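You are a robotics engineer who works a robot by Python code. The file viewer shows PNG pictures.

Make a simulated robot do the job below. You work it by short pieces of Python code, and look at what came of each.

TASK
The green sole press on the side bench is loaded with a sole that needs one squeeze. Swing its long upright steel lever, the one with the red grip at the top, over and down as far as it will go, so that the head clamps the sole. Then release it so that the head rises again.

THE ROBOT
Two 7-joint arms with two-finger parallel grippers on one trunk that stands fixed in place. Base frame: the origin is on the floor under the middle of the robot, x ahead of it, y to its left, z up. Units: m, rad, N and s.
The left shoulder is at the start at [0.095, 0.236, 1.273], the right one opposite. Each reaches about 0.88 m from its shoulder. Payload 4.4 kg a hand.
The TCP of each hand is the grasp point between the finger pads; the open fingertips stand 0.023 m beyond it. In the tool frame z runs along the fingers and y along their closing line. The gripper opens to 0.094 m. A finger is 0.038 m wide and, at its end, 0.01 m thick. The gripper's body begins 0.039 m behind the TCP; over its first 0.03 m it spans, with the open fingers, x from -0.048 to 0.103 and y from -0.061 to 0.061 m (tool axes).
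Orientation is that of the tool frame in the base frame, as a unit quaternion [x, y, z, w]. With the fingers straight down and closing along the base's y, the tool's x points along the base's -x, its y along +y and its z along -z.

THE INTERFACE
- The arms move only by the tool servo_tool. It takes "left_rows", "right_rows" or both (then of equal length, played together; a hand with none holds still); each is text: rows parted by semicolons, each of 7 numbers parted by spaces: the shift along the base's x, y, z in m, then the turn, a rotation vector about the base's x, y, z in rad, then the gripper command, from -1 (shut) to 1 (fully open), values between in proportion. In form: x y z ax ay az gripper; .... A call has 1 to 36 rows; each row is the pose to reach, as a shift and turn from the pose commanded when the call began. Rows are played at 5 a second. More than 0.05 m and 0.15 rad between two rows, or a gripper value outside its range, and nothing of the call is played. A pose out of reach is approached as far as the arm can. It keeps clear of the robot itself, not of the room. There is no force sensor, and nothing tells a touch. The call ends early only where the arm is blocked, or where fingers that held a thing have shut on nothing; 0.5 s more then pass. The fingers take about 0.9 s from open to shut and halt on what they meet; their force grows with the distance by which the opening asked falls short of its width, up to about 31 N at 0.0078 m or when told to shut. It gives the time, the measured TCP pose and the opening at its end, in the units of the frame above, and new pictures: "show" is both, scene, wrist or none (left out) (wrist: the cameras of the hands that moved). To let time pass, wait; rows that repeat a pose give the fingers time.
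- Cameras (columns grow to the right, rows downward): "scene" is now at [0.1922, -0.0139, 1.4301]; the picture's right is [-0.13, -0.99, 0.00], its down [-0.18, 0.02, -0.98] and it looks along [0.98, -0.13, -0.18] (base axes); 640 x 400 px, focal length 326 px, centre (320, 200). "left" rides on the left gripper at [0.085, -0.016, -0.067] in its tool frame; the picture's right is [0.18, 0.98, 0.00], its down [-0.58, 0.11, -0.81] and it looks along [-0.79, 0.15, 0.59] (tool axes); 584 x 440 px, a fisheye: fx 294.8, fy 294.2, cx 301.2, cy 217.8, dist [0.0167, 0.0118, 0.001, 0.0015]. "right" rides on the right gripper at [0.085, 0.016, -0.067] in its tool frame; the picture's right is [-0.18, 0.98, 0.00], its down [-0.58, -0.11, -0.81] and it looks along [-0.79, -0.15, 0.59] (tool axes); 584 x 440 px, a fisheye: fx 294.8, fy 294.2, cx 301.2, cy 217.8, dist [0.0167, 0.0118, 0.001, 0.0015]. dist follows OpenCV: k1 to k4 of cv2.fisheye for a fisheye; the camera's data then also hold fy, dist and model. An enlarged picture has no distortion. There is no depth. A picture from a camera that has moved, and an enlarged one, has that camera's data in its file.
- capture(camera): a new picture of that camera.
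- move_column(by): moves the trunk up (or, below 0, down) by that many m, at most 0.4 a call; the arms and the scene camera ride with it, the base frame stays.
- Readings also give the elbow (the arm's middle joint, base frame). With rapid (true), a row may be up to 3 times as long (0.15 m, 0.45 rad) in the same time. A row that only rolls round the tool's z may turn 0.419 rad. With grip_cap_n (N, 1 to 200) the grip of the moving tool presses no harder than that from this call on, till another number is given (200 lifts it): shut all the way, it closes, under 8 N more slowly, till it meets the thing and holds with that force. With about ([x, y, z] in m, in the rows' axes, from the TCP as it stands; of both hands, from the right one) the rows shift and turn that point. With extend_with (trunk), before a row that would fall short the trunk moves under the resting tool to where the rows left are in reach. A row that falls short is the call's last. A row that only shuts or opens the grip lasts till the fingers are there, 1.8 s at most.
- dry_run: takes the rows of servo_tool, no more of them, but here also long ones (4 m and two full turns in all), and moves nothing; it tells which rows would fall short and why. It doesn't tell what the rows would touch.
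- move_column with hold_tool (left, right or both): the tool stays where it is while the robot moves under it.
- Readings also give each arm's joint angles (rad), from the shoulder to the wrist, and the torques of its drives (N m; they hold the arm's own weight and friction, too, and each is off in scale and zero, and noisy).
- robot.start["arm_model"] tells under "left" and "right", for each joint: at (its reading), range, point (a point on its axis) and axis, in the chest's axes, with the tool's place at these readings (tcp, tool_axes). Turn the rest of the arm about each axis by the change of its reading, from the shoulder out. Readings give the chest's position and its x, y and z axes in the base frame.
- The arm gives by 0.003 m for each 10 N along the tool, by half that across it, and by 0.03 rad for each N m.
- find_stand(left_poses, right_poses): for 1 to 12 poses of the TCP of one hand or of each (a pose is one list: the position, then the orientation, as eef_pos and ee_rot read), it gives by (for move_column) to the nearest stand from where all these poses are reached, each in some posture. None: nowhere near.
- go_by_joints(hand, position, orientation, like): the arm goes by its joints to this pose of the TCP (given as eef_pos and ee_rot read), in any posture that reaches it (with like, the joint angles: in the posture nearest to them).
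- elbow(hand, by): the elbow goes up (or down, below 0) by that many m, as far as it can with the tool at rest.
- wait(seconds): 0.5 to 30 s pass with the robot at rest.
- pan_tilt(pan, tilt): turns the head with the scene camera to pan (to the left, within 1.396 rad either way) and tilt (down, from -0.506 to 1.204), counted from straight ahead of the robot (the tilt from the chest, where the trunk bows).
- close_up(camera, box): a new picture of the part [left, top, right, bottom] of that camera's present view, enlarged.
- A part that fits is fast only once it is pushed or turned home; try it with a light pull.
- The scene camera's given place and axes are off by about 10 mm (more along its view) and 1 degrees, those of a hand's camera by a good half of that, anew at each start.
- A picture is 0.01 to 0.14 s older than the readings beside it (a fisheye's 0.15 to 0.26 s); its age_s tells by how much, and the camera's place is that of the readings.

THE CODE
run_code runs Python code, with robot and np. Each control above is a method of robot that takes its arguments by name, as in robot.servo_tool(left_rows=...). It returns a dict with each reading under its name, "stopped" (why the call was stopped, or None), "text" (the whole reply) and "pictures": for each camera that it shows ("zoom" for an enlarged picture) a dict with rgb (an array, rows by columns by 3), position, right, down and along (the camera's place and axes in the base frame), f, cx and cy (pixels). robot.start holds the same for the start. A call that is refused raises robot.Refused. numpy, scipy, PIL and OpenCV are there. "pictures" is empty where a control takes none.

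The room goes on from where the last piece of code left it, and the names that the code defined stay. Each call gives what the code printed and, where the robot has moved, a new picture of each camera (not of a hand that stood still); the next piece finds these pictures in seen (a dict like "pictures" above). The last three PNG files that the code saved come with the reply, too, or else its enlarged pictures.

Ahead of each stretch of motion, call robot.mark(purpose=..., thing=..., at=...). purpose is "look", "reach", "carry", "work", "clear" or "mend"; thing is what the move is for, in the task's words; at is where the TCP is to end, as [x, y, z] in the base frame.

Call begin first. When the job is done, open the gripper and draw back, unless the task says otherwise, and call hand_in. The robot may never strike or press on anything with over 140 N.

Request:
begin()

```text
The code runs in /workdir/runs/start0.
t: 0.0
left_eef_pos: [0.4813, 0.1673, 1.4272]
left_ee_rot: [0.0, 1.0, 0.0, 0.001]
left_gripper_width: 0.0939
left_joint angles: [1.897, 1.122, -0.948, 1.777, -1.031, 2.011, -1.88]
left_joint torques: [19.86, 4.62, 6.33, -4.64, 0.13, -0.17, 0.16]
left_elbow: [0.3603, 0.4505, 1.4263]
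right_eef_pos: [0.3537, -0.1599, 1.4988]
right_ee_rot: [0.0, 1.0, 0.0, 0.0]
right_gripper_width: 0.094
right_joint angles: [2.213, 1.239, -1.031, 1.906, -0.686, 1.99, -1.695]
right_joint torques: [12.43, -0.21, 8.02, -7.52, 0.05, 0.08, -0.02]
right_elbow: [0.2964, -0.4609, 1.4991]
trunk travel left (down, up): [-0.258, 0.13]
chest position: [0.0522, 0.0003, 1.2492]
chest axes: [[0.9964, 0.0, -0.085], [0.0, 1.0, 0.0], [0.085, 0.0, 0.9964]]
head pan, tilt: [-0.129, 0.18]
at 0 s; pictures: scene, right, left
```

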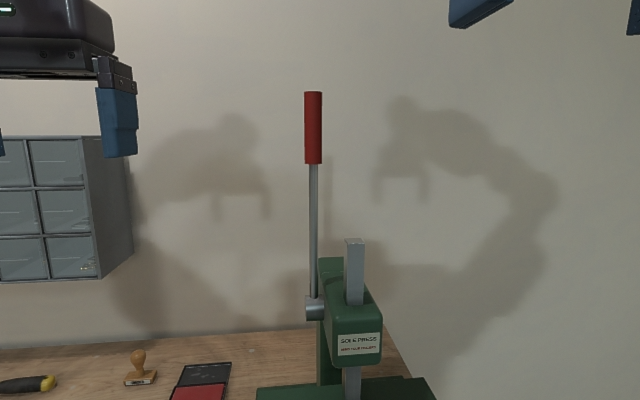

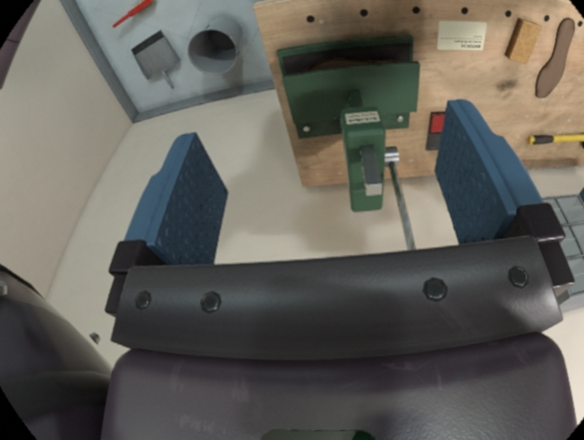

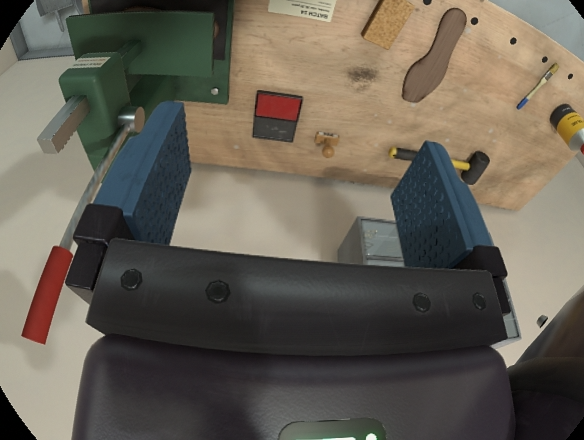

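```python
s=robot.start
print(s.keys())
print(s['arm_model'])
for k,p in s['pictures'].items():
    print(k,{a:(b if a!='rgb' else b.shape) for a,b in p.items()})
r=robot.close_up(camera='scene',box=[260,220,440,400])
r=robot.close_up(camera='right',box=[260,20,460,220])
r=robot.close_up(camera='left',box=[0,0,250,200])
```

```text
dict_keys(['stopped', 'text', 't', 'left_eef_pos', 'left_ee_rot', 'left_gripper_width', 'left_joint angles', 'left_joint torques', 'left_elbow', 'right_eef_pos', 'right_ee_rot', 'right_gripper_width', 'right_joint angles', 'right_joint torques', 'right_elbow', 'trunk travel left (down, up)', 'chest position', 'chest axes', 'head pan, tilt', 'pictures', 'arm_model'])
{'left': {'at': [1.89682, 1.1226, -0.94824, 1.77709, -1.03236, 2.00992, -1.87972], 'range': [[-1.15192, 2.96706], [-0.40143, 2.56563], [-2.56563, 2.56563], [0.03491, 2.51327], [-2.86234, 2.86234], [-2.00713, 2.00713], [-3.00197, 3.00197]], 'point': [[0.02, 0.1708, 0.0], [0.0407, 0.2363, 0.0276], [0.1131, 0.3077, 0.0753], [0.294, 0.4506, 0.2039], [0.3426, 0.3701, 0.2702], [0.3984, 0.1675, 0.3755], [0.4032, 0.1675, 0.3207]], 'axis': [[0.0, -0.9553, -0.2955], [-0.3203, -0.28, 0.905], [-0.6445, -0.6357, -0.4248], [0.6651, -0.1921, -0.7217], [-0.2372, 0.862, -0.448], [0.949, 0.3042, 0.0829], [-0.0872, 0.0005, 0.9962]], 'slides': [False, False, False, False, False, False, False], 'tcp': [0.4125, 0.1675, 0.2141], 'tool_axes': [[-0.9962, -0.0002, -0.0872], [-0.0002, 1.0, -0.0005], [0.0872, -0.0005, -0.9962]]}, 'right': {'at': [2.21255, 1.23866, -1.03097, 1.9059, -0.68626, 1.98898, -1.69384], 'range': [[-1.15192, 2.96706], [-0.40143, 2.56563], [-2.56563, 2.56563], [0.03491, 2.51327], [-2.86234, 2.86234], [-2.00713, 2.00713], [-3.00197, 3.00197]], 'point': [[0.02, -0.1708, 0.0], [0.0375, -0.2345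, 0.0334], [0.0907, -0.3093, 0.0981], [0.2225, -0.4608, 0.2694], [0.2478, -0.3729, 0.3391], [0.266, -0.1598, 0.4364], [0.2707, -0.1598, 0.3816]], 'axis': [[0.0, -0.9553, 0.2955], [0.5986, -0.2367, -0.7653], [0.4733, -0.6663, 0.5763], [-0.8456, -0.1604, 0.5091], [0.0773, 0.9069, 0.4142], [-0.9888, 0.1228, -0.0843], [0.0849, 0.0001, -0.9964]], 'slides': [False, False, False, False, False, False, False], 'tcp': [0.2798, -0.1597, 0.275], 'tool_axes': [[-0.9964, 0.0001, -0.0849], [0.0001, 1.0, 0.0001], [0.0849, 0.0001, -0.9964]]}}
scene {'position': array([ 0.1922, -0.0139,  1.4301]), 'right': array([-0.1287, -0.9917,  0.    ]), 'down': array([-0.1779,  0.0231, -0.9838]), 'along': array([ 0.9756, -0.1266, -0.1794]), 'f': 326.4, 'cx': 320.0, 'cy': 200.0, 'age_s': 0.022, 'rgb': (400, 640, 3)}
right {'position': array([ 0.2704, -0.1444,  1.5666]), 'right': array([ 1.843e-01,  9.829e-01, -3.000e-04]), 'down': array([ 0.5807, -0.1086,  0.8069]), 'along': array([ 0.793 , -0.1489, -0.5907]), 'f': 294.8, 'cx': 301.2, 'cy': 217.8, 'fy': 294.2, 'dist': array([0.0167, 0.0118, 0.001 , 0.0015]), 'model': 'fisheye', 'age_s': 0.174, 'rgb': (440, 584, 3)}
left {'position': array([0.397 , 0.1505, 1.4956]), 'right': array([-1.848e-01,  9.828e-01, -5.000e-04]), 'down': array([0.5786, 0.1092, 0.8083]), 'along': array([ 0.7944,  0.1491, -0.5887]), 'f': 294.8, 'cx': 301.2, 'cy': 217.8, 'fy': 294.2, 'dist': array([0.0167, 0.0118, 0.001 , 0.0015]), 'model': 'fisheye', 'age_s': 0.195, 'rgb': (440, 584, 3)}
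at 0 s; pictures: 002_zoom.png, 003_zoom.png, 004_zoom.png
```

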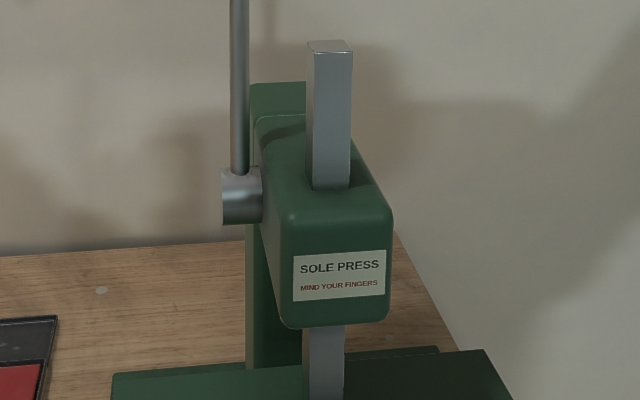

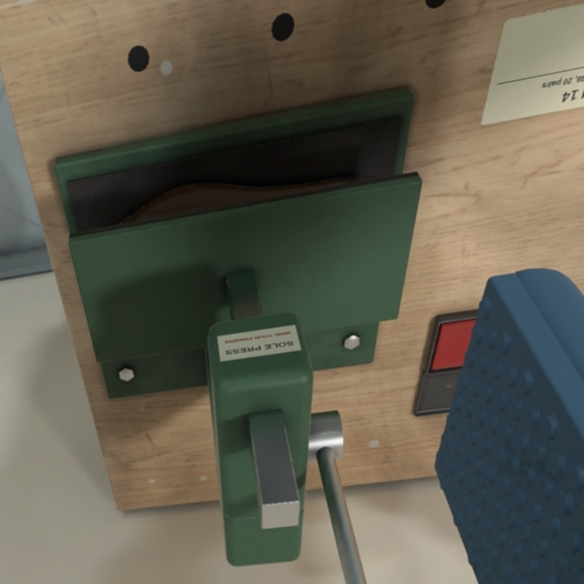

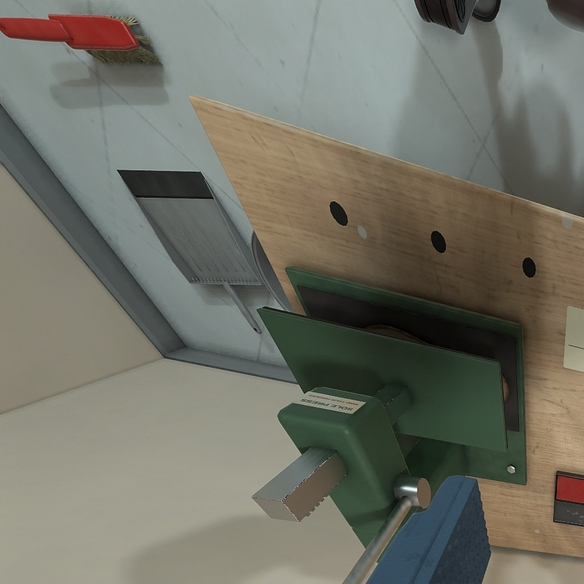

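```python
import cv2
from PIL import Image
from scipy.spatial.transform import Rotation as R
def ray(p,u,v):
    f=p['f']; fy=p.get('fy',f)
    x=(u-p['cx'])/f; y=(v-p['cy'])/fy
    if p.get('model')=='fisheye':
        td=np.hypot(x,y); k=p['dist']; th=td
        for i in range(20):
            th=td/(1+k[0]*th**2+k[1]*th**4+k[2]*th**6+k[3]*th**8)
        d=np.array([np.sin(th)*x/td,np.sin(th)*y/td,np.cos(th)])
    else: d=np.array([x,y,1.])
    w=d[0]*np.array(p['right'])+d[1]*np.array(p['down'])+d[2]*np.array(p['along'])
    return np.array(p['position']),w/np.linalg.norm(w)
def proj(p,X):
    d=np.array(X)-p['position']; x,y,z=d@p['right'],d@p['down'],d@p['along']
    f=p['f']; fy=p.get('fy',f)
    if p.get('model')=='fisheye':
        r=np.hypot(x,y); th=np.arctan2(r,z);k=p['dist']
        td=th*(1+k[0]*th**2+k[1]*th**4+k[2]*th**6+k[3]*th**8)
        return np.array([p['cx']+f*td*x/r,p['cy']+fy*td*y/r])
    return np.array([p['cx']+f*x/z,p['cy']+fy*y/z])
def tri(rs):
    A=np.zeros((3,3));b=np.zeros(3)
    for o,d in rs:
        M=np.eye(3)-np.outer(d,d);A+=M;b+=M@o
    X=np.linalg.solve(A,b)
    return X,[round(float(np.linalg.norm(np.cross(X-o,d))),4) for o,d in rs]
np.set_printoptions(precision=4,suppress=True)
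P0=s['pictures']
Z={}
Z['s_grip']=robot.close_up(camera='scene',box=[240,80,390,174])['pictures']['zoom']
Z['l_grip']=robot.close_up(camera='left',box=[0,230,120,360])['pictures']['zoom']
Z['l_hub']=robot.close_up(camera='left',box=[30,40,170,180])['pictures']['zoom']
for k,p in Z.items(): print(k,{a:(b if a!='rgb' else b.shape) for a,b in p.items()})
```

```text
s_grip {'position': array([ 0.1922, -0.0139,  1.4301]), 'right': array([-0.1287, -0.9917,  0.    ]), 'down': array([-0.1779,  0.0231, -0.9838]), 'along': array([ 0.9756, -0.1266, -0.1794]), 'f': 1389.1, 'cx': 341.3, 'cy': 510.6, 'age_s': 0.022, 'rgb': (400, 640, 3)}
l_grip {'position': array([0.397 , 0.1505, 1.4956]), 'right': array([-0.1848,  0.9828, -0.0005]), 'down': array([0.5786, 0.1092, 0.8083]), 'along': array([ 0.7944,  0.1491, -0.5887]), 'f': 574.1, 'cx': 985.2, 'cy': 45.2, 'age_s': 0.195, 'rgb': (584, 584, 3)}
l_hub {'position': array([0.397 , 0.1505, 1.4956]), 'right': array([-0.1848,  0.9828, -0.0005]), 'down': array([0.5786, 0.1092, 0.8083]), 'along': array([ 0.7944,  0.1491, -0.5887]), 'f': 574.6, 'cx': 858.2, 'cy': 613.4, 'age_s': 0.195, 'rgb': (584, 584, 3)}
at 0 s; pictures: 005_zoom.png, 006_zoom.png, 007_zoom.png
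```

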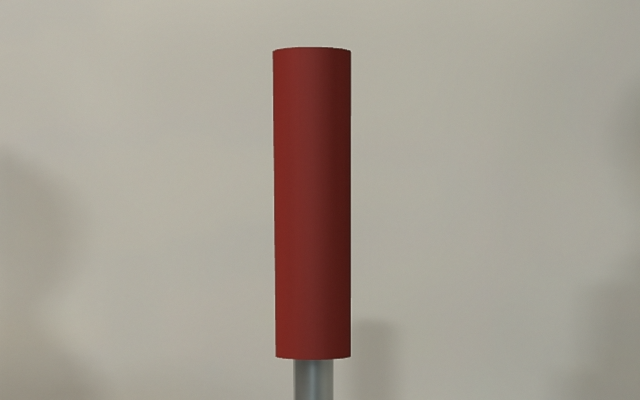

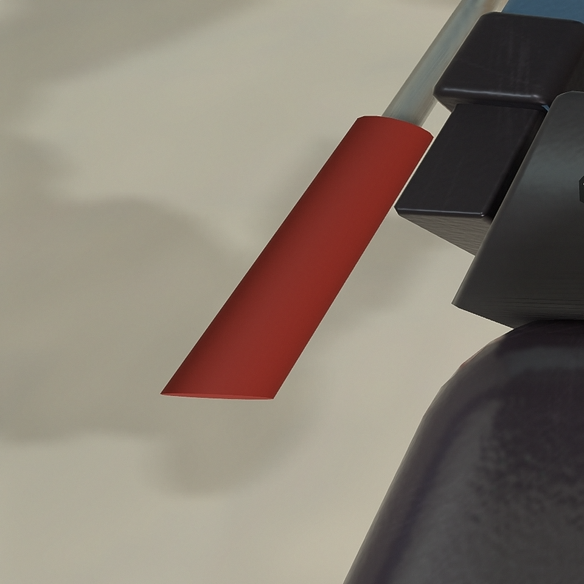

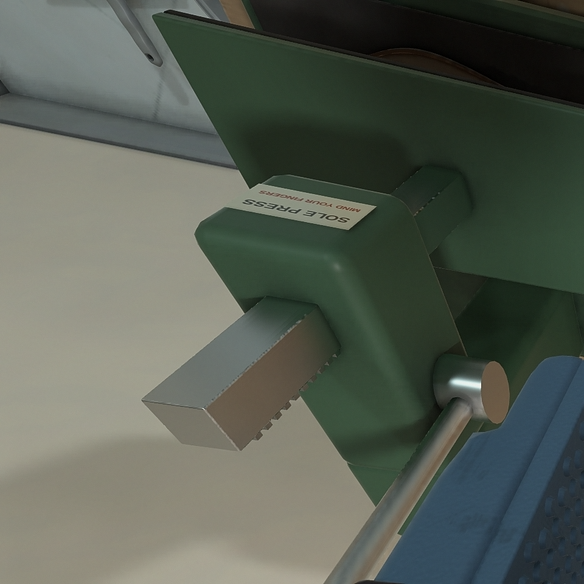

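```python
Z['s_hub']=robot.close_up(camera='scene',box=[260,220,440,400])['pictures']['zoom']
Z['r_hub']=robot.close_up(camera='right',box=[260,20,460,220])['pictures']['zoom']
Z['l_all']=robot.close_up(camera='left',box=[0,0,250,200])['pictures']['zoom']
obs={
'grip_top':[('s_grip',312,50),('l_grip',217,396)],
'grip_bot':[('s_grip',313,357),('l_grip',395,126)],
'label_TL':[('s_hub',293,256),('r_hub',301,350),('l_hub',349,230)],
'label_TR':[('s_hub',386,250),('r_hub',220,361),('l_hub',229,205)],
'label_BL':[('s_hub',293,301),('r_hub',296,325),('l_hub',376,206)],
'label_BR':[('s_hub',385,294),('r_hub',217,336),('l_hub',259,183)],
'ram_FL':[('s_hub',313,53),('r_hub',299,501),('l_hub',204,409)],
'ram_FR':[('s_hub',353,51),('r_hub',262,505),('l_hub',141,400)],
'ram_BL':[('s_hub',307,41),('r_hub',298,524),('l_hub',241,450)],
'ram_BR':[('s_hub',345,40),('r_hub',263,528),('l_hub',182,443)],
'rod_base':[('s_hub',240,172),('r_hub',325,452),('l_hub',460,405)],
'pl_FL':[('r_hub',421,177),('l_all',500,362),('s_hub',113,374)],
'pl_FR':[('r_hub',70,238),('l_all',258,309),('l_hub',153,15),('s_hub',484,349)],
'pl_BL':[('r_hub',400,318),('l_all',506,449)],
'bolt_L':[('r_hub',351,342),('l_all',511,469)],
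'base_FL':[('r_hub',411,88),('l_all',523,322)],
'base_FR':[('r_hub',56,159),('l_all',287,268)],
'hole1':[('r_hub',138,58),('l_all',338,213)],
'hole2':[('r_hub',283,27),('l_all',438,242)],
}
X={}
for k,o in obs.items():
    X[k],e=tri([ray(Z[c],u,v) for c,u,v in o]); print(k,X[k],e)
```

```text
grip_top [ 0.6616 -0.0621  1.487 ] [0.0099, 0.0099]
grip_bot [ 0.6564 -0.0599  1.3887] [0.0097, 0.0097]
label_TL [ 0.5535 -0.0743  1.1879] [0.0101, 0.0044, 0.0066]
label_TR [ 0.5538 -0.1274  1.1857] [0.0113, 0.0043, 0.0078]
label_BL [ 0.5522 -0.0738  1.1613] [0.0104, 0.0047, 0.0065]
label_BR [ 0.5524 -0.1273  1.1599] [0.0108, 0.0049, 0.007]
ram_FL [ 0.5824 -0.0911  1.2947] [0.0101, 0.004, 0.007]
ram_FR [ 0.5821 -0.1136  1.2947] [0.0109, 0.0044, 0.0075]
ram_BL [ 0.6036 -0.0911  1.2948] [0.011, 0.004, 0.0078]
ram_BR [ 0.6035 -0.1136  1.2948] [0.0116, 0.0045, 0.0079]
rod_base [ 0.6432 -0.0538  1.1941] [0.0109, 0.004, 0.0074]
pl_FL [0.5077 0.0305 1.1278] [0.0289, 0.0334, 0.0341]
pl_FR [ 0.5156 -0.1916  1.105 ] [0.0353, 0.018, 0.0172, 0.0381]
pl_BL [0.6401 0.0419 1.0399] [0.0018, 0.0018]
bolt_L [0.7259 0.0273 0.9485] [0.0007, 0.0007]
base_FL [0.5063 0.0561 0.9311] [0.0, 0.0]
base_FR [ 0.5075 -0.2411  0.932 ] [0.0039, 0.0039]
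hole1 [ 0.451  -0.1593  0.9214] [0.0023, 0.0023]
hole2 [ 0.4514 -0.0463  0.9246] [0.0023, 0.0023]
at 0 s; pictures: 008_zoom.png, 009_zoom.png, 010_zoom.png
```

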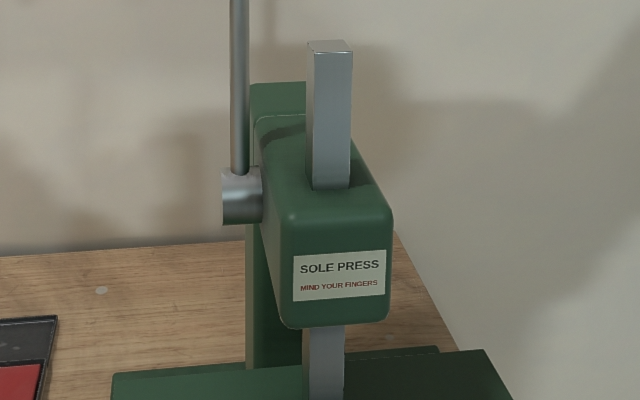

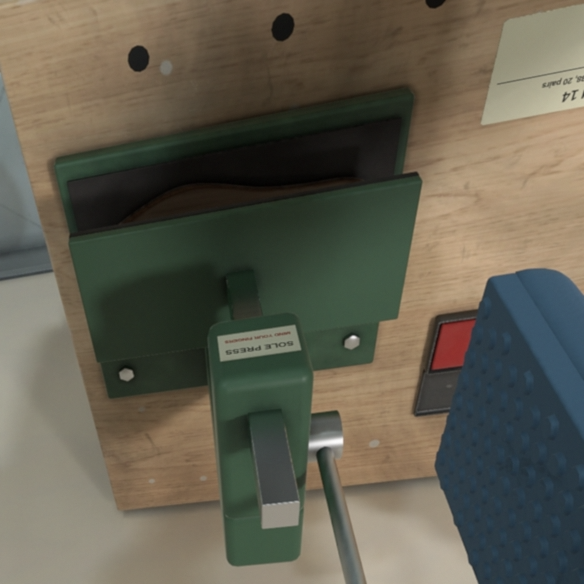

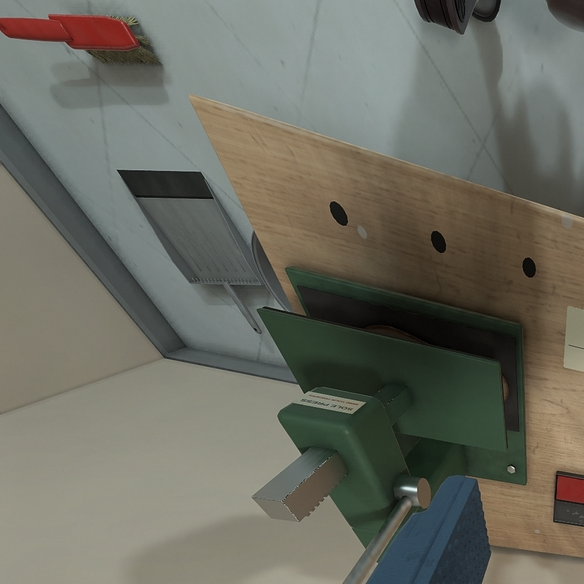

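```python
Z['s_lf']=robot.close_up(camera='scene',box=[0,70,160,170])['pictures']['zoom']
Z['s_rf']=robot.close_up(camera='scene',box=[430,0,640,100])['pictures']['zoom']
Z['s_cab']=robot.close_up(camera='scene',box=[0,120,280,400])['pictures']['zoom']
Tl=np.array(s['left_eef_pos']);Tr=np.array(s['right_eef_pos'])
for dx in(-.019,.019):
  for dy in (-.057,-.047,.047,.057):
    print(dx,dy,proj(Z['s_lf'],Tl+[dx,dy,-.023]),proj(Z['s_rf'],Tr+[dx,dy,-.023]),proj(P0['left'],Tl+[dx,dy,-.023]),proj(P0['right'],Tr+[dx,dy,-.023]))
```

```text
-0.019 -0.057 [463.1056 418.0952] [827.7119 132.8344] [165.4405 111.3548] [162.5705 152.4407]
-0.019 -0.047 [407.4341 418.7825] [773.6524 130.4277] [190.0787 113.0435] [181.9498 147.8175]
-0.019 0.047 [-144.6754  425.5978] [218.822 105.727] [421.7362 148.6623] [416.2833 112.3092]
-0.019 0.057 [-206.6597  426.3629] [154.3282 102.8557] [440.8302 153.2334] [440.9837 110.7035]
0.019 -0.057 [545.6565 400.6555] [579.8901 189.376 ] [176.5874 178.5101] [199.1958 206.1637]
0.019 -0.047 [497.508  401.1777] [534.6195 187.8054] [196.7666 180.5667] [216.4736 203.744 ]
0.019 0.047 [ 23.3469 406.3205] [ 78.0238 171.9642] [387.2724 203.7477] [408.8152 180.5627]
0.019 0.057 [-29.5103 406.8938] [ 25.8802 170.1552] [404.3352 206.1573] [429.0617 178.5223]
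at 0 s; pictures: 011_zoom.png, 012_zoom.png, 013_zoom.png
```

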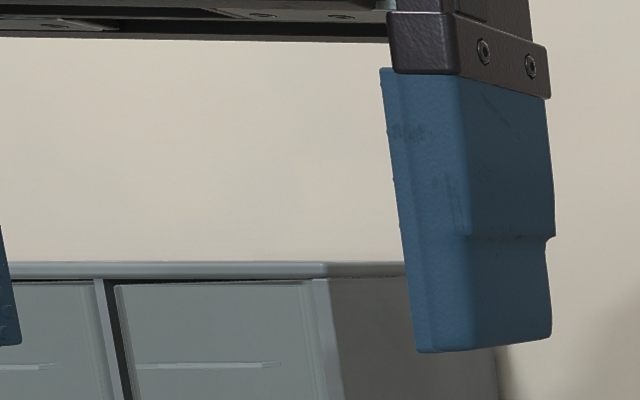

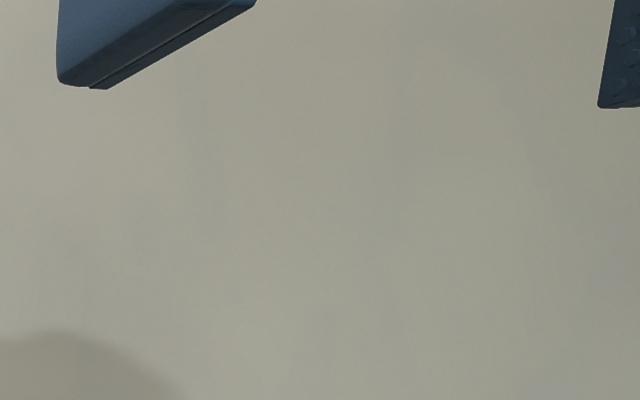

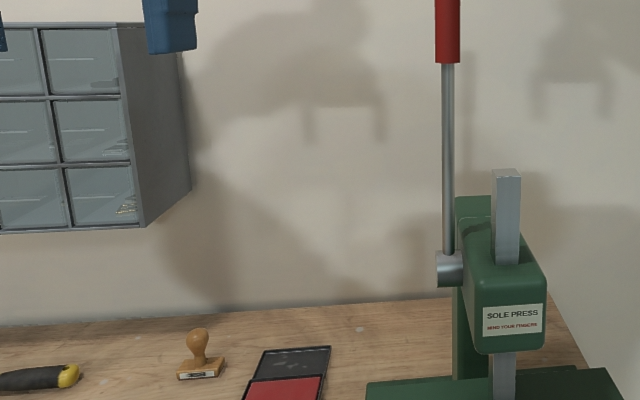

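```python
Z['l_f1']=robot.close_up(camera='left',box=[120,80,230,190])['pictures']['zoom']
Z['l_f2']=robot.close_up(camera='left',box=[370,120,480,230])['pictures']['zoom']
Z['r_f1']=robot.close_up(camera='right',box=[140,110,250,220])['pictures']['zoom']
Z['r_f2']=robot.close_up(camera='right',box=[400,80,510,190])['pictures']['zoom']
Z['l_st']=robot.close_up(camera='left',box=[230,70,430,270])['pictures']['zoom']
Z['r_st']=robot.close_up(camera='right',box=[400,0,584,184])['pictures']['zoom']
Z['l_top']=robot.close_up(camera='left',box=[260,0,480,180])['pictures']['zoom']
Image.fromarray(np.hstack([Z['l_f1']['rgb'],Z['l_f2']['rgb']])).save('a.png')
Image.fromarray(np.hstack([Z['r_f1']['rgb'],Z['r_f2']['rgb']])).save('b.png')
Image.fromarray(np.hstack([Z['l_st']['rgb'],Z['r_st']['rgb']])).save('c.png')
for dx in(-.019,.019):
    print(dx,proj(Z['l_f1'],Tl+[dx,-.047,-.023]),proj(Z['l_f2'],Tl+[dx,.047,-.023])+[584,0],proj(Z['r_f1'],Tr+[dx,-.047,-.023]),proj(Z['r_f2'],Tr+[dx,.047,-.023])+[584,0])
```

```text
-0.019 [395.1557 232.7582] [831.0843 193.7911] [253.4731 231.5918] [665.8426 250.2831]
0.019 [442.1758 525.4802] [660.3111 442.9264] [430.9597 494.3713] [619.3369 517.1043]
at 0 s; pictures: a.png, b.png, c.png
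```

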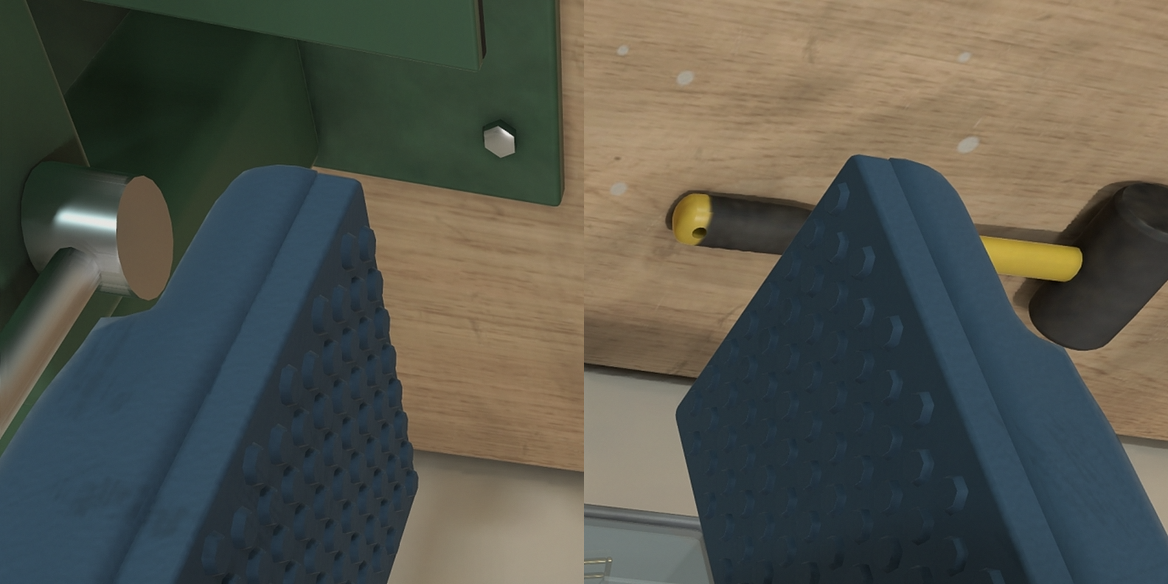

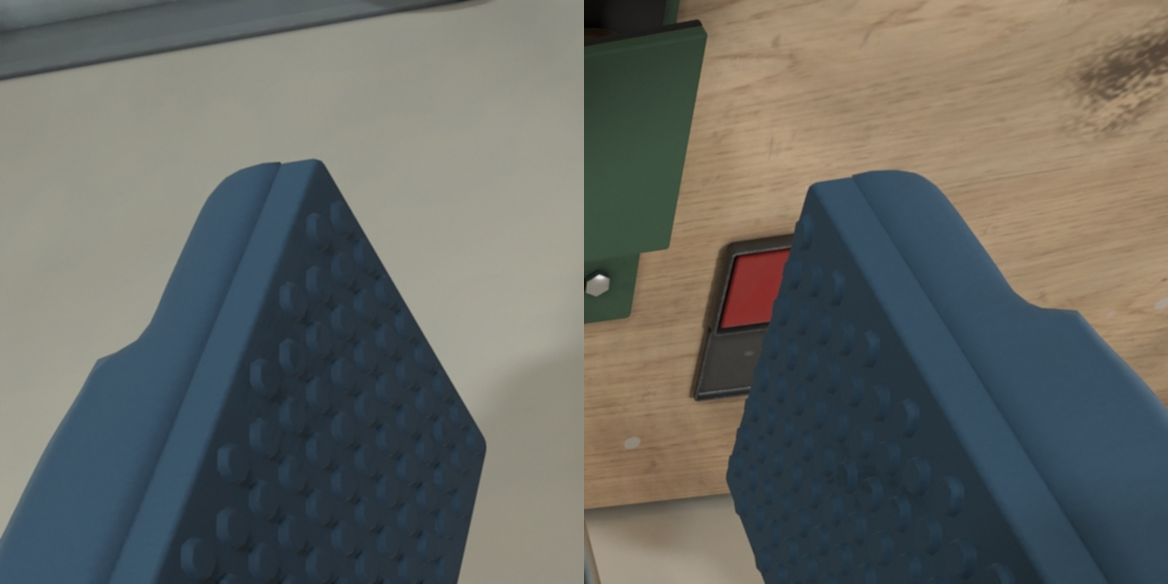

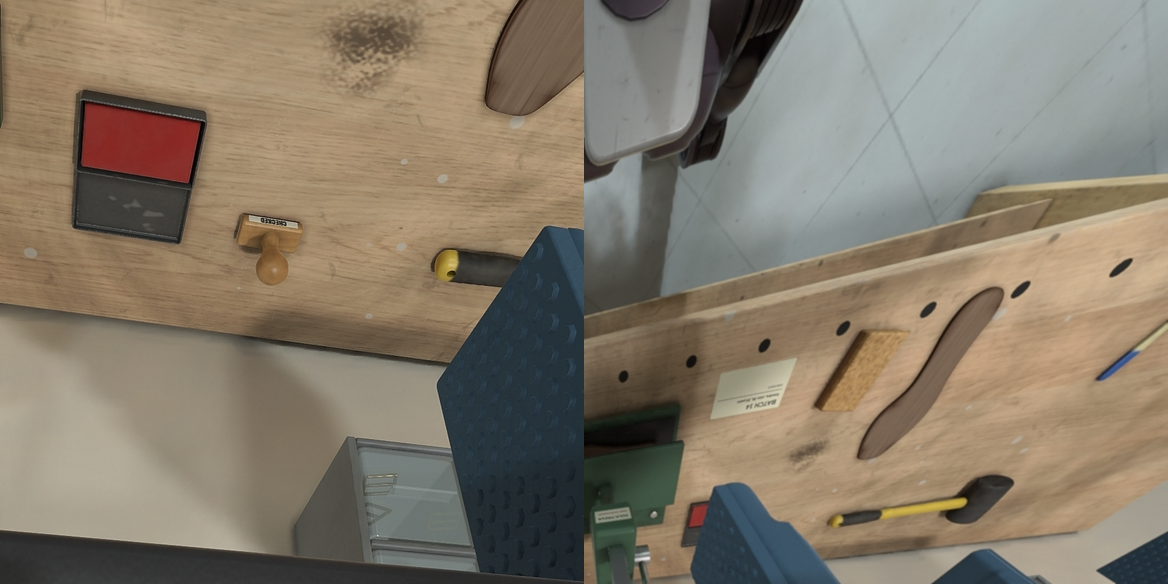

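```python
from scipy.optimize import least_squares
obs['pl_FL']=[('r_hub',421,180),('l_all',500,362)]
obs['pl_FR']=[('r_hub',70,238),('l_all',258,309),('l_hub',153,15)]
obs['pl_BL']=[('r_hub',400,318),('l_f1',479,69),('s_hub',113,374),('r_f2',668-584,247)]
obs['pl_BR']=[('r_hub',97,361),('s_hub',484,349)]
obs['bolt_L']=[('r_f2',598-584,285),('l_f1',499,141)]
obs['dot']=[('r_f2',632-584,443),('l_st',30,253),('s_hub',101,290)]
obs['ink_BR']=[('r_f2',695-584,399),('l_st',73,228),('s_hub',57,316)]
obs['ink_BL']=[('l_st',181,243),('s_cab',264,351)]
obs['cab_FB']=[('l_st',348,437),('s_cab',145,228)]
obs['cab_BB']=[('l_st',294,527),('s_cab',191,188)]
obs['stamp']=[('l_st',272,269),('s_cab',197,340)]
obs['mallet']=[('l_st',447,265),('s_cab',69,376),('r_st',835-584,521)]
obs['bench_BR']=[('r_hub',117,511),('s_hub',395,231)]
fing=[('s_lf',418,353,'l',-1,-1),('s_lf',22,345,'l',1,1),('s_rf',598,107,'r',1,-1),('s_rf',107,89,'r',1,1),('s_rf',256,5,'r',-1,1),
('l_f1',360,181,'l',-1,-1),('l_f1',417,487,'l',1,-1),('l_f2',852-584,155,'l',-1,1),('l_f2',676-584,412,'l',1,1),
('r_f1',321,159,'r',-1,-1),('r_f1',486,444,'r',1,-1),('r_f2',811-584,184,'r',-1,1),('r_f2',728-584,481,'r',1,1)]
CI={'s':0,'l':1,'r':2}
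def corr(p,c):
    # c: offset in camera axes (3) and rotation in camera axes (3)
    M=np.array([p['right'],p['down'],p['along']]).T
    q=dict(p); q['position']=np.array(p['position'])+M@c[:3]
    M2=M@R.from_rotvec(c[3:]).as_matrix()
    q['right'],q['down'],q['along']=M2.T
    return q
keys=list(obs)
x0=np.concatenate([np.zeros(18),[.019,.047,.023]]+[tri([ray(Z[c],u,v) for c,u,v in obs[k]])[0] for k in keys])
def angres(p,u,v,X):
    o,d=ray(p,u,v); w=X-o; return np.cross(d,w/np.linalg.norm(w))
def res(x):
    C=x[:18].reshape(3,6); g=x[18:21]; Pt=x[21:].reshape(-1,3)
    r=[C[0,:3]/[.01,.01,.015],C[0,3:]/.017,C[1:,:3].ravel()/.006,C[1:,3:].ravel()/.01,(g-[.019,.047,.023])/.001]
    ZZ={k:corr(p,C[CI[k[0]]]) for k,p in Z.items()}
    for k,Xk in zip(keys,Pt):
        for c,u,v in obs[k]: r.append(angres(ZZ[c],u,v,Xk)/.0015)
    for c,u,v,h,sx,sy in fing:
        T=Tl if h=='l' else Tr
        Rm=R.from_quat(s['left_ee_rot' if h=='l' else 'right_ee_rot']).as_matrix()
        r.append(angres(ZZ[c],u,v,T+Rm@[-sx*g[0],sy*g[1],g[2]])/.004)
    return np.concatenate(r)
sol=least_squares(res,x0,loss='soft_l1')
C=sol.x[:18].reshape(3,6); print(C,sol.x[18:21],sol.cost)
cov=np.linalg.inv(sol.jac.T@sol.jac); sd=np.sqrt(np.diag(cov))
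X={k:v for k,v in zip(keys,sol.x[21:].reshape(-1,3))}
ZZ={k:corr(p,C[CI[k[0]]]) for k,p in Z.items()}
for k,e in zip(keys,sd[21:].reshape(-1,3)): print(k,X[k],e,tri([ray(ZZ[c],u,v) for c,u,v in obs[k]])[1])
```

```text
[[-0.0003  0.0074  0.0053 -0.0188 -0.0126  0.0003]
 [ 0.0007  0.0027  0.0033 -0.0053 -0.0025  0.0002]
 [-0.0085  0.0041  0.0062 -0.0029 -0.003  -0.0148]] [0.0187 0.0481 0.0229] 24.337426860840893
grip_top [ 0.669  -0.06    1.4794] [0.002  0.0012 0.002 ] [0.0002, 0.0002]
grip_bot [ 0.6667 -0.0594  1.3794] [0.0021 0.0012 0.0021] [0.0003, 0.0003]
label_TL [ 0.5696 -0.0807  1.1673] [0.0025 0.0011 0.0028] [0.0002, 0.0002, 0.0001]
label_TR [ 0.5702 -0.1363  1.1656] [0.0027 0.0013 0.0031] [0.0008, 0.0005, 0.0012]
label_BL [ 0.5686 -0.0804  1.1389] [0.0027 0.0012 0.0031] [0.0003, 0.0003, 0.0001]
label_BR [ 0.5689 -0.1364  1.138 ] [0.0028 0.0013 0.0033] [0.0001, 0.0001, 0.0]
ram_FL [ 0.5989 -0.0973  1.2804] [0.002  0.001  0.0022] [0.0007, 0.0004, 0.0005]
ram_FR [ 0.5987 -0.1207  1.2806] [0.002  0.001  0.0022] [0.0001, 0.0002, 0.0002]
ram_BL [ 0.6214 -0.0972  1.2803] [0.0021 0.001  0.0023] [0.0001, 0.0, 0.0001]
ram_BR [ 0.6213 -0.1205  1.2805] [0.0022 0.0012 0.0024] [0.0008, 0.0007, 0.0003]
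rod_base [ 0.6647 -0.0589  1.1725] [0.0031 0.0013 0.0032] [0.0008, 0.0006, 0.0005]
pl_FL [0.5471 0.0356 1.0012] [0.0035 0.0015 0.005 ] [0.0016, 0.0016]
pl_FR [ 0.5457 -0.2487  1.0067] [0.0037 0.0025 0.0056] [0.0016, 0.0006, 0.0011]
pl_BL [0.6653 0.0355 1.0113] [0.0042 0.0016 0.0053] [0.0008, 0.0015, 0.0029, 0.0026]
bolt_L [0.7527 0.0206 0.9175] [0.0061 0.002  0.0076] [0.0, 0.0]
base_FL [0.5224 0.0501 0.8919] [0.004  0.0018 0.0068] [0.0015, 0.0015]
base_FR [ 0.5225 -0.2621  0.9037] [0.0044 0.003  0.0075] [0.0014, 0.0014]
hole1 [ 0.4633 -0.1771  0.8892] [0.0038 0.0023 0.0068] [0.0003, 0.0003]
hole2 [ 0.4639 -0.0585  0.8893] [0.0036 0.0018 0.0063] [0.0001, 0.0001]
pl_BR [ 0.6657 -0.2495  1.0086] [0.0052 0.0027 0.0063] [0.0003, 0.0003]
dot [0.9351 0.0726 0.8936] [0.0096 0.0027 0.0096] [0.0004, 0.0002, 0.0003]
ink_BR [0.89   0.1145 0.8992] [0.0088 0.0029 0.0091] [0.0007, 0.0007, 0.0005]
ink_BL [0.8906 0.2207 0.8984] [0.0097 0.0041 0.0099] [0.0007, 0.0007]
cab_FB [0.8791 0.3649 1.1259] [0.0095 0.0058 0.0064] [0.0001, 0.0001]
cab_BB [1.0182 0.358  1.1359] [0.0147 0.007  0.0078] [0.0003, 0.0003]
stamp [0.8643 0.3056 0.9474] [0.009  0.0051 0.0089] [0.0007, 0.0007]
mallet [0.8613 0.4899 0.9058] [0.0106 0.0094 0.0113] [0.0008, 0.0005, 0.0008]
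bench_BR [ 1.0223 -0.2946  0.8844] [0.0143 0.0049 0.0129] [0.0005, 0.0005]
at 0 s; pictures: none, as the robot has not moved
```

```python
print(tri([ray(ZZ['l_f1'],145,237),ray(ZZ['s_hub'],222,198),ray(ZZ['r_hub'],341,433)]))
robot.mark(purpose='look',thing='the sole press',at=list(Tl))
r=robot.pan_tilt(pan=-0.13,tilt=0.56)
print(r['text'])
S1=corr(r['pictures']['scene'],C[0])
print(proj(S1,X['pl_FL']),proj(S1,X['pl_FR']),proj(S1,X['grip_bot']),proj(S1,X['base_FL']))
z=robot.close_up(camera='scene',box=[230,230,480,386])['pictures']['zoom']; Zs1=corr(z,C[0])
```

```text
(array([ 0.664 , -0.0444,  1.1539]), [0.0008, 0.0019, 0.0016])
t: 1.2
left_eef_pos: [0.4813, 0.1672, 1.4272]
left_ee_rot: [0.0, 1.0, 0.0, 0.001]
left_gripper_width: 0.0939
left_joint angles: [1.897, 1.122, -0.948, 1.777, -1.031, 2.011, -1.88]
left_joint torques: [20.56, 5.07, 6.57, -4.57, 0.09, -0.2, 0.19]
left_elbow: [0.3603, 0.4505, 1.4263]
right_eef_pos: [0.3537, -0.1599, 1.4988]
right_ee_rot: [0.0, 1.0, 0.0, 0.0]
right_gripper_width: 0.094
right_joint angles: [2.213, 1.239, -1.031, 1.906, -0.686, 1.99, -1.695]
right_joint torques: [12.67, -0.17, 8.2, -7.49, 0.03, 0.06, -0.01]
right_elbow: [0.2964, -0.4609, 1.4991]
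trunk travel left (down, up): [-0.258, 0.13]
chest position: [0.0522, 0.0003, 1.2492]
chest axes: [[0.9964, 0.0, -0.085], [0.0, 1.0, 0.0], [0.085, 0.0, 0.9964]]
head pan, tilt: [-0.129, 0.56]
[262.6803 281.66  ] [440.7671 263.2679] [311.3726 -12.176 ] [260.2666 339.9486]
at 1 s; pictures: scene, 022_zoom.png
```

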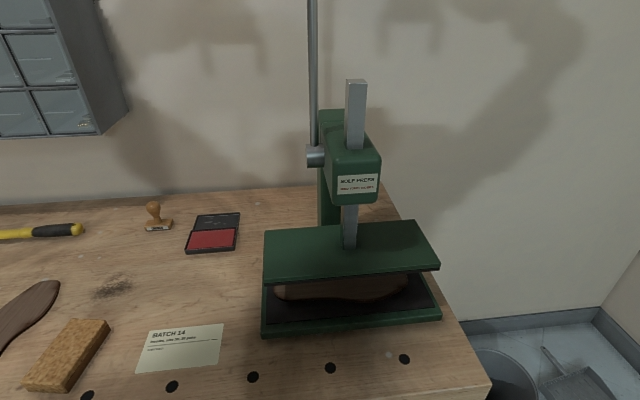

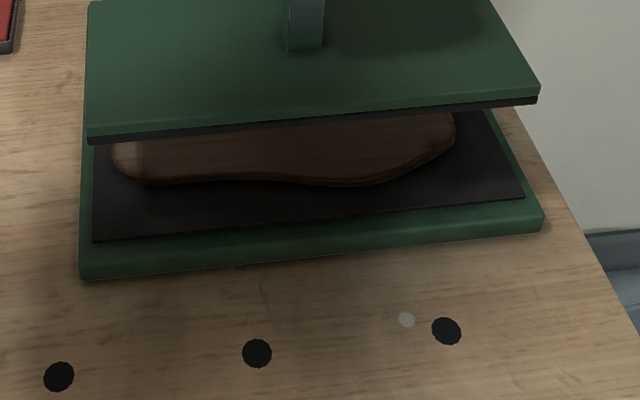

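```python
def onplane(p,u,v,ax,val):
    o,d=ray(p,u,v); return o+d*(val-o[ax])/d[ax]
for n,u,v,xx in [('pl top L',87,127,.546),('pl bot L',87,137,.546),('pad bot L',88,145,.548),('low pad L',93,240,.546),('pl top R',540,85,.546),('pad bot R',537,104,.548),('low pad R',525,196,.546)]:
    print(n,onplane(Zs1,u,v,0,xx))
print('sole',onplane(Zs1,111,155,2,.93),onplane(Zs1,455,128,2,.93))
print('hole',tri([ray(Zs1,446,331),ray(ZZ['r_hub'],138,58),ray(ZZ['l_all'],338,213)]))
print('hub',onplane(S1,306,157,1,-.0444))
print('bench front',onplane(S1,492,385,2,.89))
am=s['arm_model']['left']
def fk(q,st=s,am=am):
    T=np.eye(4); pts=[];axs=[]
    for i in range(7):
        a=np.array(am['axis'][i]);a=a/np.linalg.norm(a);p=np.array(am['point'][i])
        pts.append(T[:3,:3]@p+T[:3,3]);axs.append(T[:3,:3]@a)
        M=np.eye(4);M[:3,:3]=R.from_rotvec(a*(q[i]-am['at'][i])).as_matrix();M[:3,3]=p-M[:3,:3]@p
        T=T@M
    Rc=np.array(st['chest axes']).T;pc=np.array(st['chest position'])
    tcp=Rc@(T[:3,:3]@am['tcp']+T[:3,3])+pc
    Rt=Rc@T[:3,:3]@np.array(am['tool_axes']).T
    return tcp,R.from_matrix(Rt),np.array(pts)@Rc.T+pc,np.array(axs)@Rc.T
f=fk(s['left_joint angles']);print(f[0],f[1].as_quat(),f[2])
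H=np.array([0.6643,-0.0593,1.154]); th0=-np.arctan2(0.669-H[0],1.4794-H[2]); print(th0)
RG=0.282
def pose(th,sgn=1,rg=RG,dy=0,yaw=0):
    R0=R.from_matrix(np.array([[0,0,sgn],[-sgn,0,0],[0,-1,0]]).T)
    R0=R.from_rotvec([0,0,yaw])*R0
    Q=R.from_rotvec([0,-th,0])
    return H+Q.apply([0,0,rg])+[0,dy,0],Q*R0
lo,hi=np.array(am['range']).T
def ik(p,Rt,q0,st=s):
    def rr(q):
        t,Rq,_,_=fk(q,st); return np.concatenate([(t-p)*100,(Rq*Rt.inv()).as_rotvec()*30,(q-q0)*.3])
    so=least_squares(rr,np.clip(q0,lo+1e-3,hi-1e-3),bounds=(lo,hi)); return so.x,np.linalg.norm(so.fun[:6])
from scipy.spatial.transform import Slerp
Rl=R.from_quat(s['left_ee_rot'])
for sgn in (1,-1):
    print('sgn',sgn)
    q=np.array(s['left_joint angles']); p1,R1=pose(th0,sgn,dy=.08)
    rv=(R1*Rl.inv()).as_rotvec()
    for t in np.linspace(0,1,13)[1:]:
        q,e=ik(Tl+(p1-Tl)*t,R.from_rotvec(rv*t)*Rl,q)
    print('pre',q,round(e,3),fk(q)[2][3])
    for a in range(0,141,10):
        q,e=ik(*pose(np.radians(a),sgn),q)
        if a%20==0: print(a,q,round(e,3),fk(q)[2][3],fk(q)[0])
    print(robot.find_stand(left_poses=[list(pose(np.radians(a),sgn)[0])+list(pose(np.radians(a),sgn)[1].as_quat()) for a in range(0,131,20)])['text'])
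```

```text
pl top L [0.546  0.0331 1.0068]
pl bot L [0.546  0.0339 0.9984]
pad bot L [0.548  0.0343 0.9893]
low pad L [0.546  0.0397 0.9009]
pl top R [ 0.546  -0.2491  1.0067]
pad bot R [ 0.548  -0.2518  0.9877]
low pad R [ 0.546  -0.2601  0.899 ]
sole [0.5915 0.0254 0.93  ] [ 0.5858 -0.219   0.93  ]
hole (array([ 0.4634, -0.1769,  0.8884]), [0.0009, 0.0006, 0.0006])
hub [ 0.6481 -0.0444  1.159 ]
bench front [ 0.4081 -0.2897  0.89  ]
[0.4811 0.1676 1.4275] [0.0006 1.     0.     0.0004] [[0.0721 0.1711 1.2475]
 [0.0951 0.2366 1.2732]
 [0.1713 0.3079 1.3146]
 [0.3626 0.4507 1.4274]
 [0.4166 0.3702 1.4894]
 [0.481  0.1676 1.5896]
 [0.4811 0.1676 1.5346]]
-0.014442757219992422
sgn 1
pre [ 1.5623  0.8522 -0.8872  1.36   -0.4046  0.8053 -1.0077] 0.001 [0.4321 0.4012 1.3061]
0 [ 1.6344  0.718  -0.9424  1.3184 -0.4487  0.6993 -0.9968] 0.001 [0.4517 0.3489 1.3148] [ 0.6643 -0.0593  1.436 ]
20 [ 1.5647  0.8547 -0.9275  1.7345 -0.6031  0.4568 -1.1245] 0.001 [0.432  0.4014 1.306 ] [ 0.5679 -0.0593  1.419 ]
40 [ 1.5251  0.9557 -1.0042  2.0664 -0.8093  0.213  -1.2602] 0.002 [0.4134 0.436  1.3023] [ 0.483  -0.0593  1.37  ]
60 [ 1.5869  1.0201 -1.2827  2.3002 -1.0048 -0.093  -1.4956] 0.004 [0.4027 0.4485 1.3203] [ 0.4201 -0.0593  1.295 ]
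80 [ 1.5879  0.9627 -1.5776  2.3806 -1.1254 -0.3397 -1.9365] 0.003 [0.4148 0.4332 1.3054] [ 0.3866 -0.0593  1.203 ]
100 [ 1.4493  0.8635 -1.7295  2.2812 -1.4086 -0.4332 -2.2343] 0.001 [0.4249 0.4186 1.2438] [ 0.3866 -0.0593  1.105 ]
120 [ 1.3723  0.7577 -1.8536  2.0382 -1.765  -0.5468 -2.3224] 0.002 [0.4315 0.3948 1.2002] [ 0.4201 -0.0593  1.013 ]
140 [ 1.3406  0.6309 -1.936   1.6977 -2.018  -0.704  -2.3803] 0.001 [0.4397 0.3574 1.1699] [ 0.483  -0.0593  0.938 ]
by: 0.0
sgn -1
pre [ 1.3293  0.7038 -0.4617  1.7679 -1.5691  0.7117 -3.002 ] 12.508 [0.4387 0.3849 1.2181]
0 [ 1.5058  0.7161 -0.7665  1.7023 -1.5687  0.4426 -3.002 ] 10.908 [0.4496 0.3644 1.2737] [ 0.6113 -0.0781  1.4349]
20 [ 2.0495  0.9847 -1.6298  1.7435 -2.4193 -0.4889 -2.2006] 0.003 [0.3859 0.3968 1.4496] [ 0.5679 -0.0593  1.419 ]
40 [ 1.7847  1.0467 -1.3355  2.0731 -2.5136 -0.1837 -2.6023] 0.003 [0.3935 0.4379 1.3813] [ 0.483  -0.0593  1.37  ]
60 [ 1.4804  0.9883 -1.16    2.2984 -2.7887  0.0524 -2.885 ] 0.002 [0.406  0.4495 1.2874] [ 0.4201 -0.0593  1.295 ]
80 [ 1.5742  0.9974 -1.3218  2.3969 -2.8623  0.157  -3.002 ] 8.159 [0.4074 0.4432 1.3127] [ 0.3859 -0.0613  1.2503]
100 [ 1.8951  0.8708 -1.6084  2.4198 -2.8623  0.385  -3.002 ] 19.617 [0.4221 0.3735 1.3978] [ 0.3687 -0.0914  1.2099]
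120 [ 2.2046  0.4274 -1.902   2.3392 -2.8623  0.833  -3.002 ] 28.682 [0.4176 0.1887 1.4617] [ 0.3618 -0.1428  1.1206]
140 [ 2.4277 -0.4014 -2.4622  2.1271 -2.8623  1.7156 -2.3343] 29.542 [ 0.2953 -0.0678  1.3716] [ 0.4149 -0.1134  1.0196]
by: 0.0
at 1 s; pictures: scene
```

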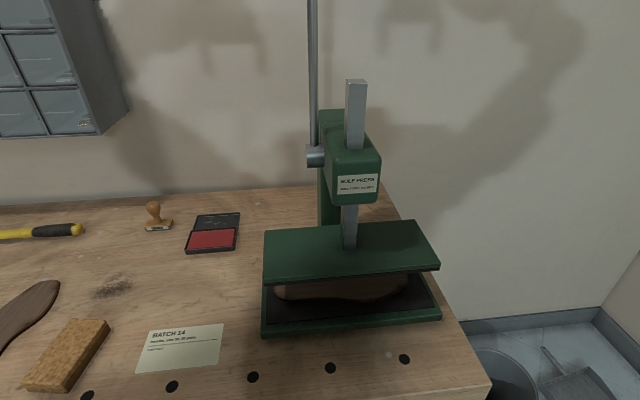

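```python
cmd={'p':Tl.copy(),'R':Rl}
def mkrows(poses):
    return '; '.join(' '.join('%.5f'%v for v in list(p-cmd['p'])+list((Q*cmd['R'].inv()).as_rotvec())+[g]) for p,Q,g in poses)
def steps(poses):
    ps=[(cmd['p'],cmd['R'],0)]+poses
    return max(np.linalg.norm(a[0]-b[0]) for a,b in zip(ps,ps[1:])),max((a[1]*b[1].inv()).magnitude() for a,b in zip(ps,ps[1:]))
def ease(n,a=3,b=3):
    v=np.ones(n)
    for i in range(min(a,n)): v[i]=min(v[i],(i+1)/(a+1))
    for i in range(min(b,n)): v[-1-i]=min(v[-1-i],(i+1)/(b+1))
    return np.cumsum(v)/v.sum()
def play(poses,**k):
    r=robot.servo_tool(left_rows=mkrows(poses),**k)
    cmd['p'],cmd['R']=poses[-1][0].copy(),poses[-1][1]
    print('stopped:',r['stopped']); print('\n'.join(l for l in r['text'].split('\n') if not l.startswith('right_')))
    return r
p1,R1=pose(th0,1,dy=.065)
rv=(R1*Rl.inv()).as_rotvec()
pc=np.array([p1[0],0.15,p1[2]])
app=[((1-t)**2*Tl+2*t*(1-t)*pc+t*t*p1,R.from_rotvec(rv*t)*Rl,1) for t in ease(18)]
print(steps(app))
test=app+[(*pose(th0,dy=-.006),1)]+[(*pose(np.radians(a),dy=-.006),1) for a in range(8,129,8)]
print(len(test))
print(robot.dry_run(left_rows=mkrows(test))['text'])
```

```text
(np.float64(0.02211715652149178), 0.14026094706179262)
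35
every row is in reach
at 1 s; pictures: scene
```

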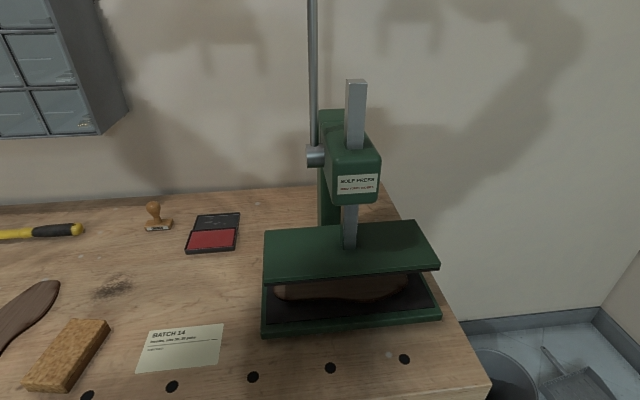

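```python
robot.mark(purpose='reach',thing='the red grip of the lever',at=[float(v) for v in pose(th0,dy=-.006)[0]])
r1=play(app,show='both')
print(p1,R1.as_quat())
L1=corr(r1['pictures']['left'],C[1])
for k in ['grip_top','grip_bot','rod_base','ram_FL','ram_BR','pl_FL','pl_BL','pl_FR','bolt_L','hole1','hole2']: print(k,proj(L1,X[k]))
```

```text
stopped: None
t: 5.2
left_eef_pos: [0.6696, 0.0052, 1.4357]
left_ee_rot: [0.504, -0.497, 0.497, 0.502]
left_gripper_width: 0.0939
left_joint angles: [1.644, 0.869, -1.031, 1.354, -0.246, 0.757, -1.114]
left_joint torques: [27.3, 8.71, 8.78, -1.1, 0.66, -0.74, 0.06]
left_elbow: [0.4312, 0.3987, 1.3303]
left joints allow a turn about the tool's z of: [2.269, -4.887]
trunk travel left (down, up): [-0.258, 0.13]
chest position: [0.0522, 0.0003, 1.2493]
chest axes: [[0.9964, 0.0, -0.0849], [0.0, 1.0, 0.0], [0.0849, 0.0, 0.9964]]
head pan, tilt: [-0.129, 0.56]
[0.6684 0.0057 1.436 ] [ 0.5036 -0.4964  0.4964  0.5036]
grip_top [319.0196  24.7363]
grip_bot [286.8957 178.7339]
rod_base [263.083  294.0718]
ram_FL [338.6845 226.2623]
ram_BR [316.9098 205.7725]
pl_FL [321.7481 382.9701]
pl_BL [252.4125 380.2097]
pl_FR [319.6975 241.4537]
bolt_L [205.8146 371.5654]
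hole1 [341.9825 295.5262]
hole2 [344.4018 344.3651]
at 5 s; pictures: scene, left
```

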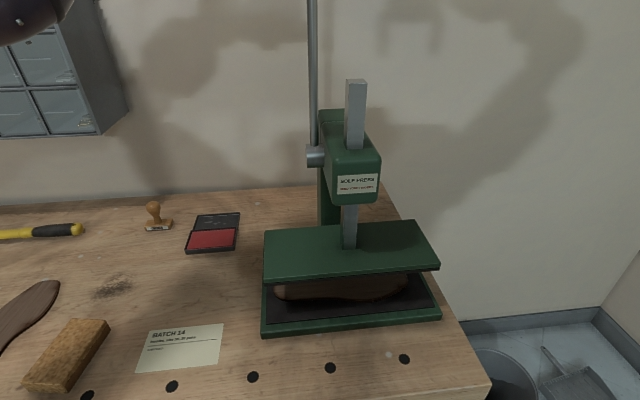

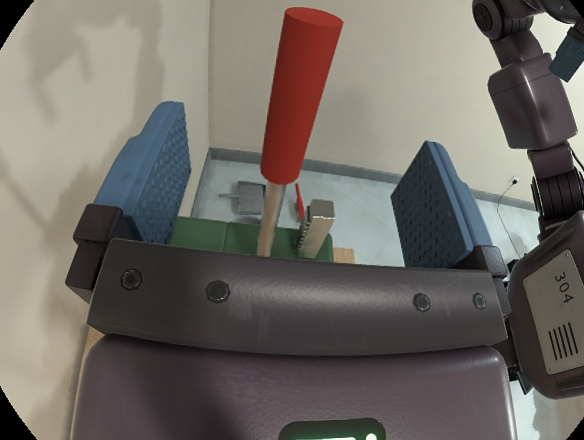

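```python
Z['l1_grip']=robot.close_up(camera='left',box=[200,0,400,200])['pictures']['zoom']
Z['l1_ram']=robot.close_up(camera='left',box=[170,120,350,300])['pictures']['zoom']
Z['s1_hub']=robot.close_up(camera='scene',box=[230,70,460,214])['pictures']['zoom']
```

```text
at 5 s; pictures: 031_zoom.png, 032_zoom.png, 033_zoom.png
```

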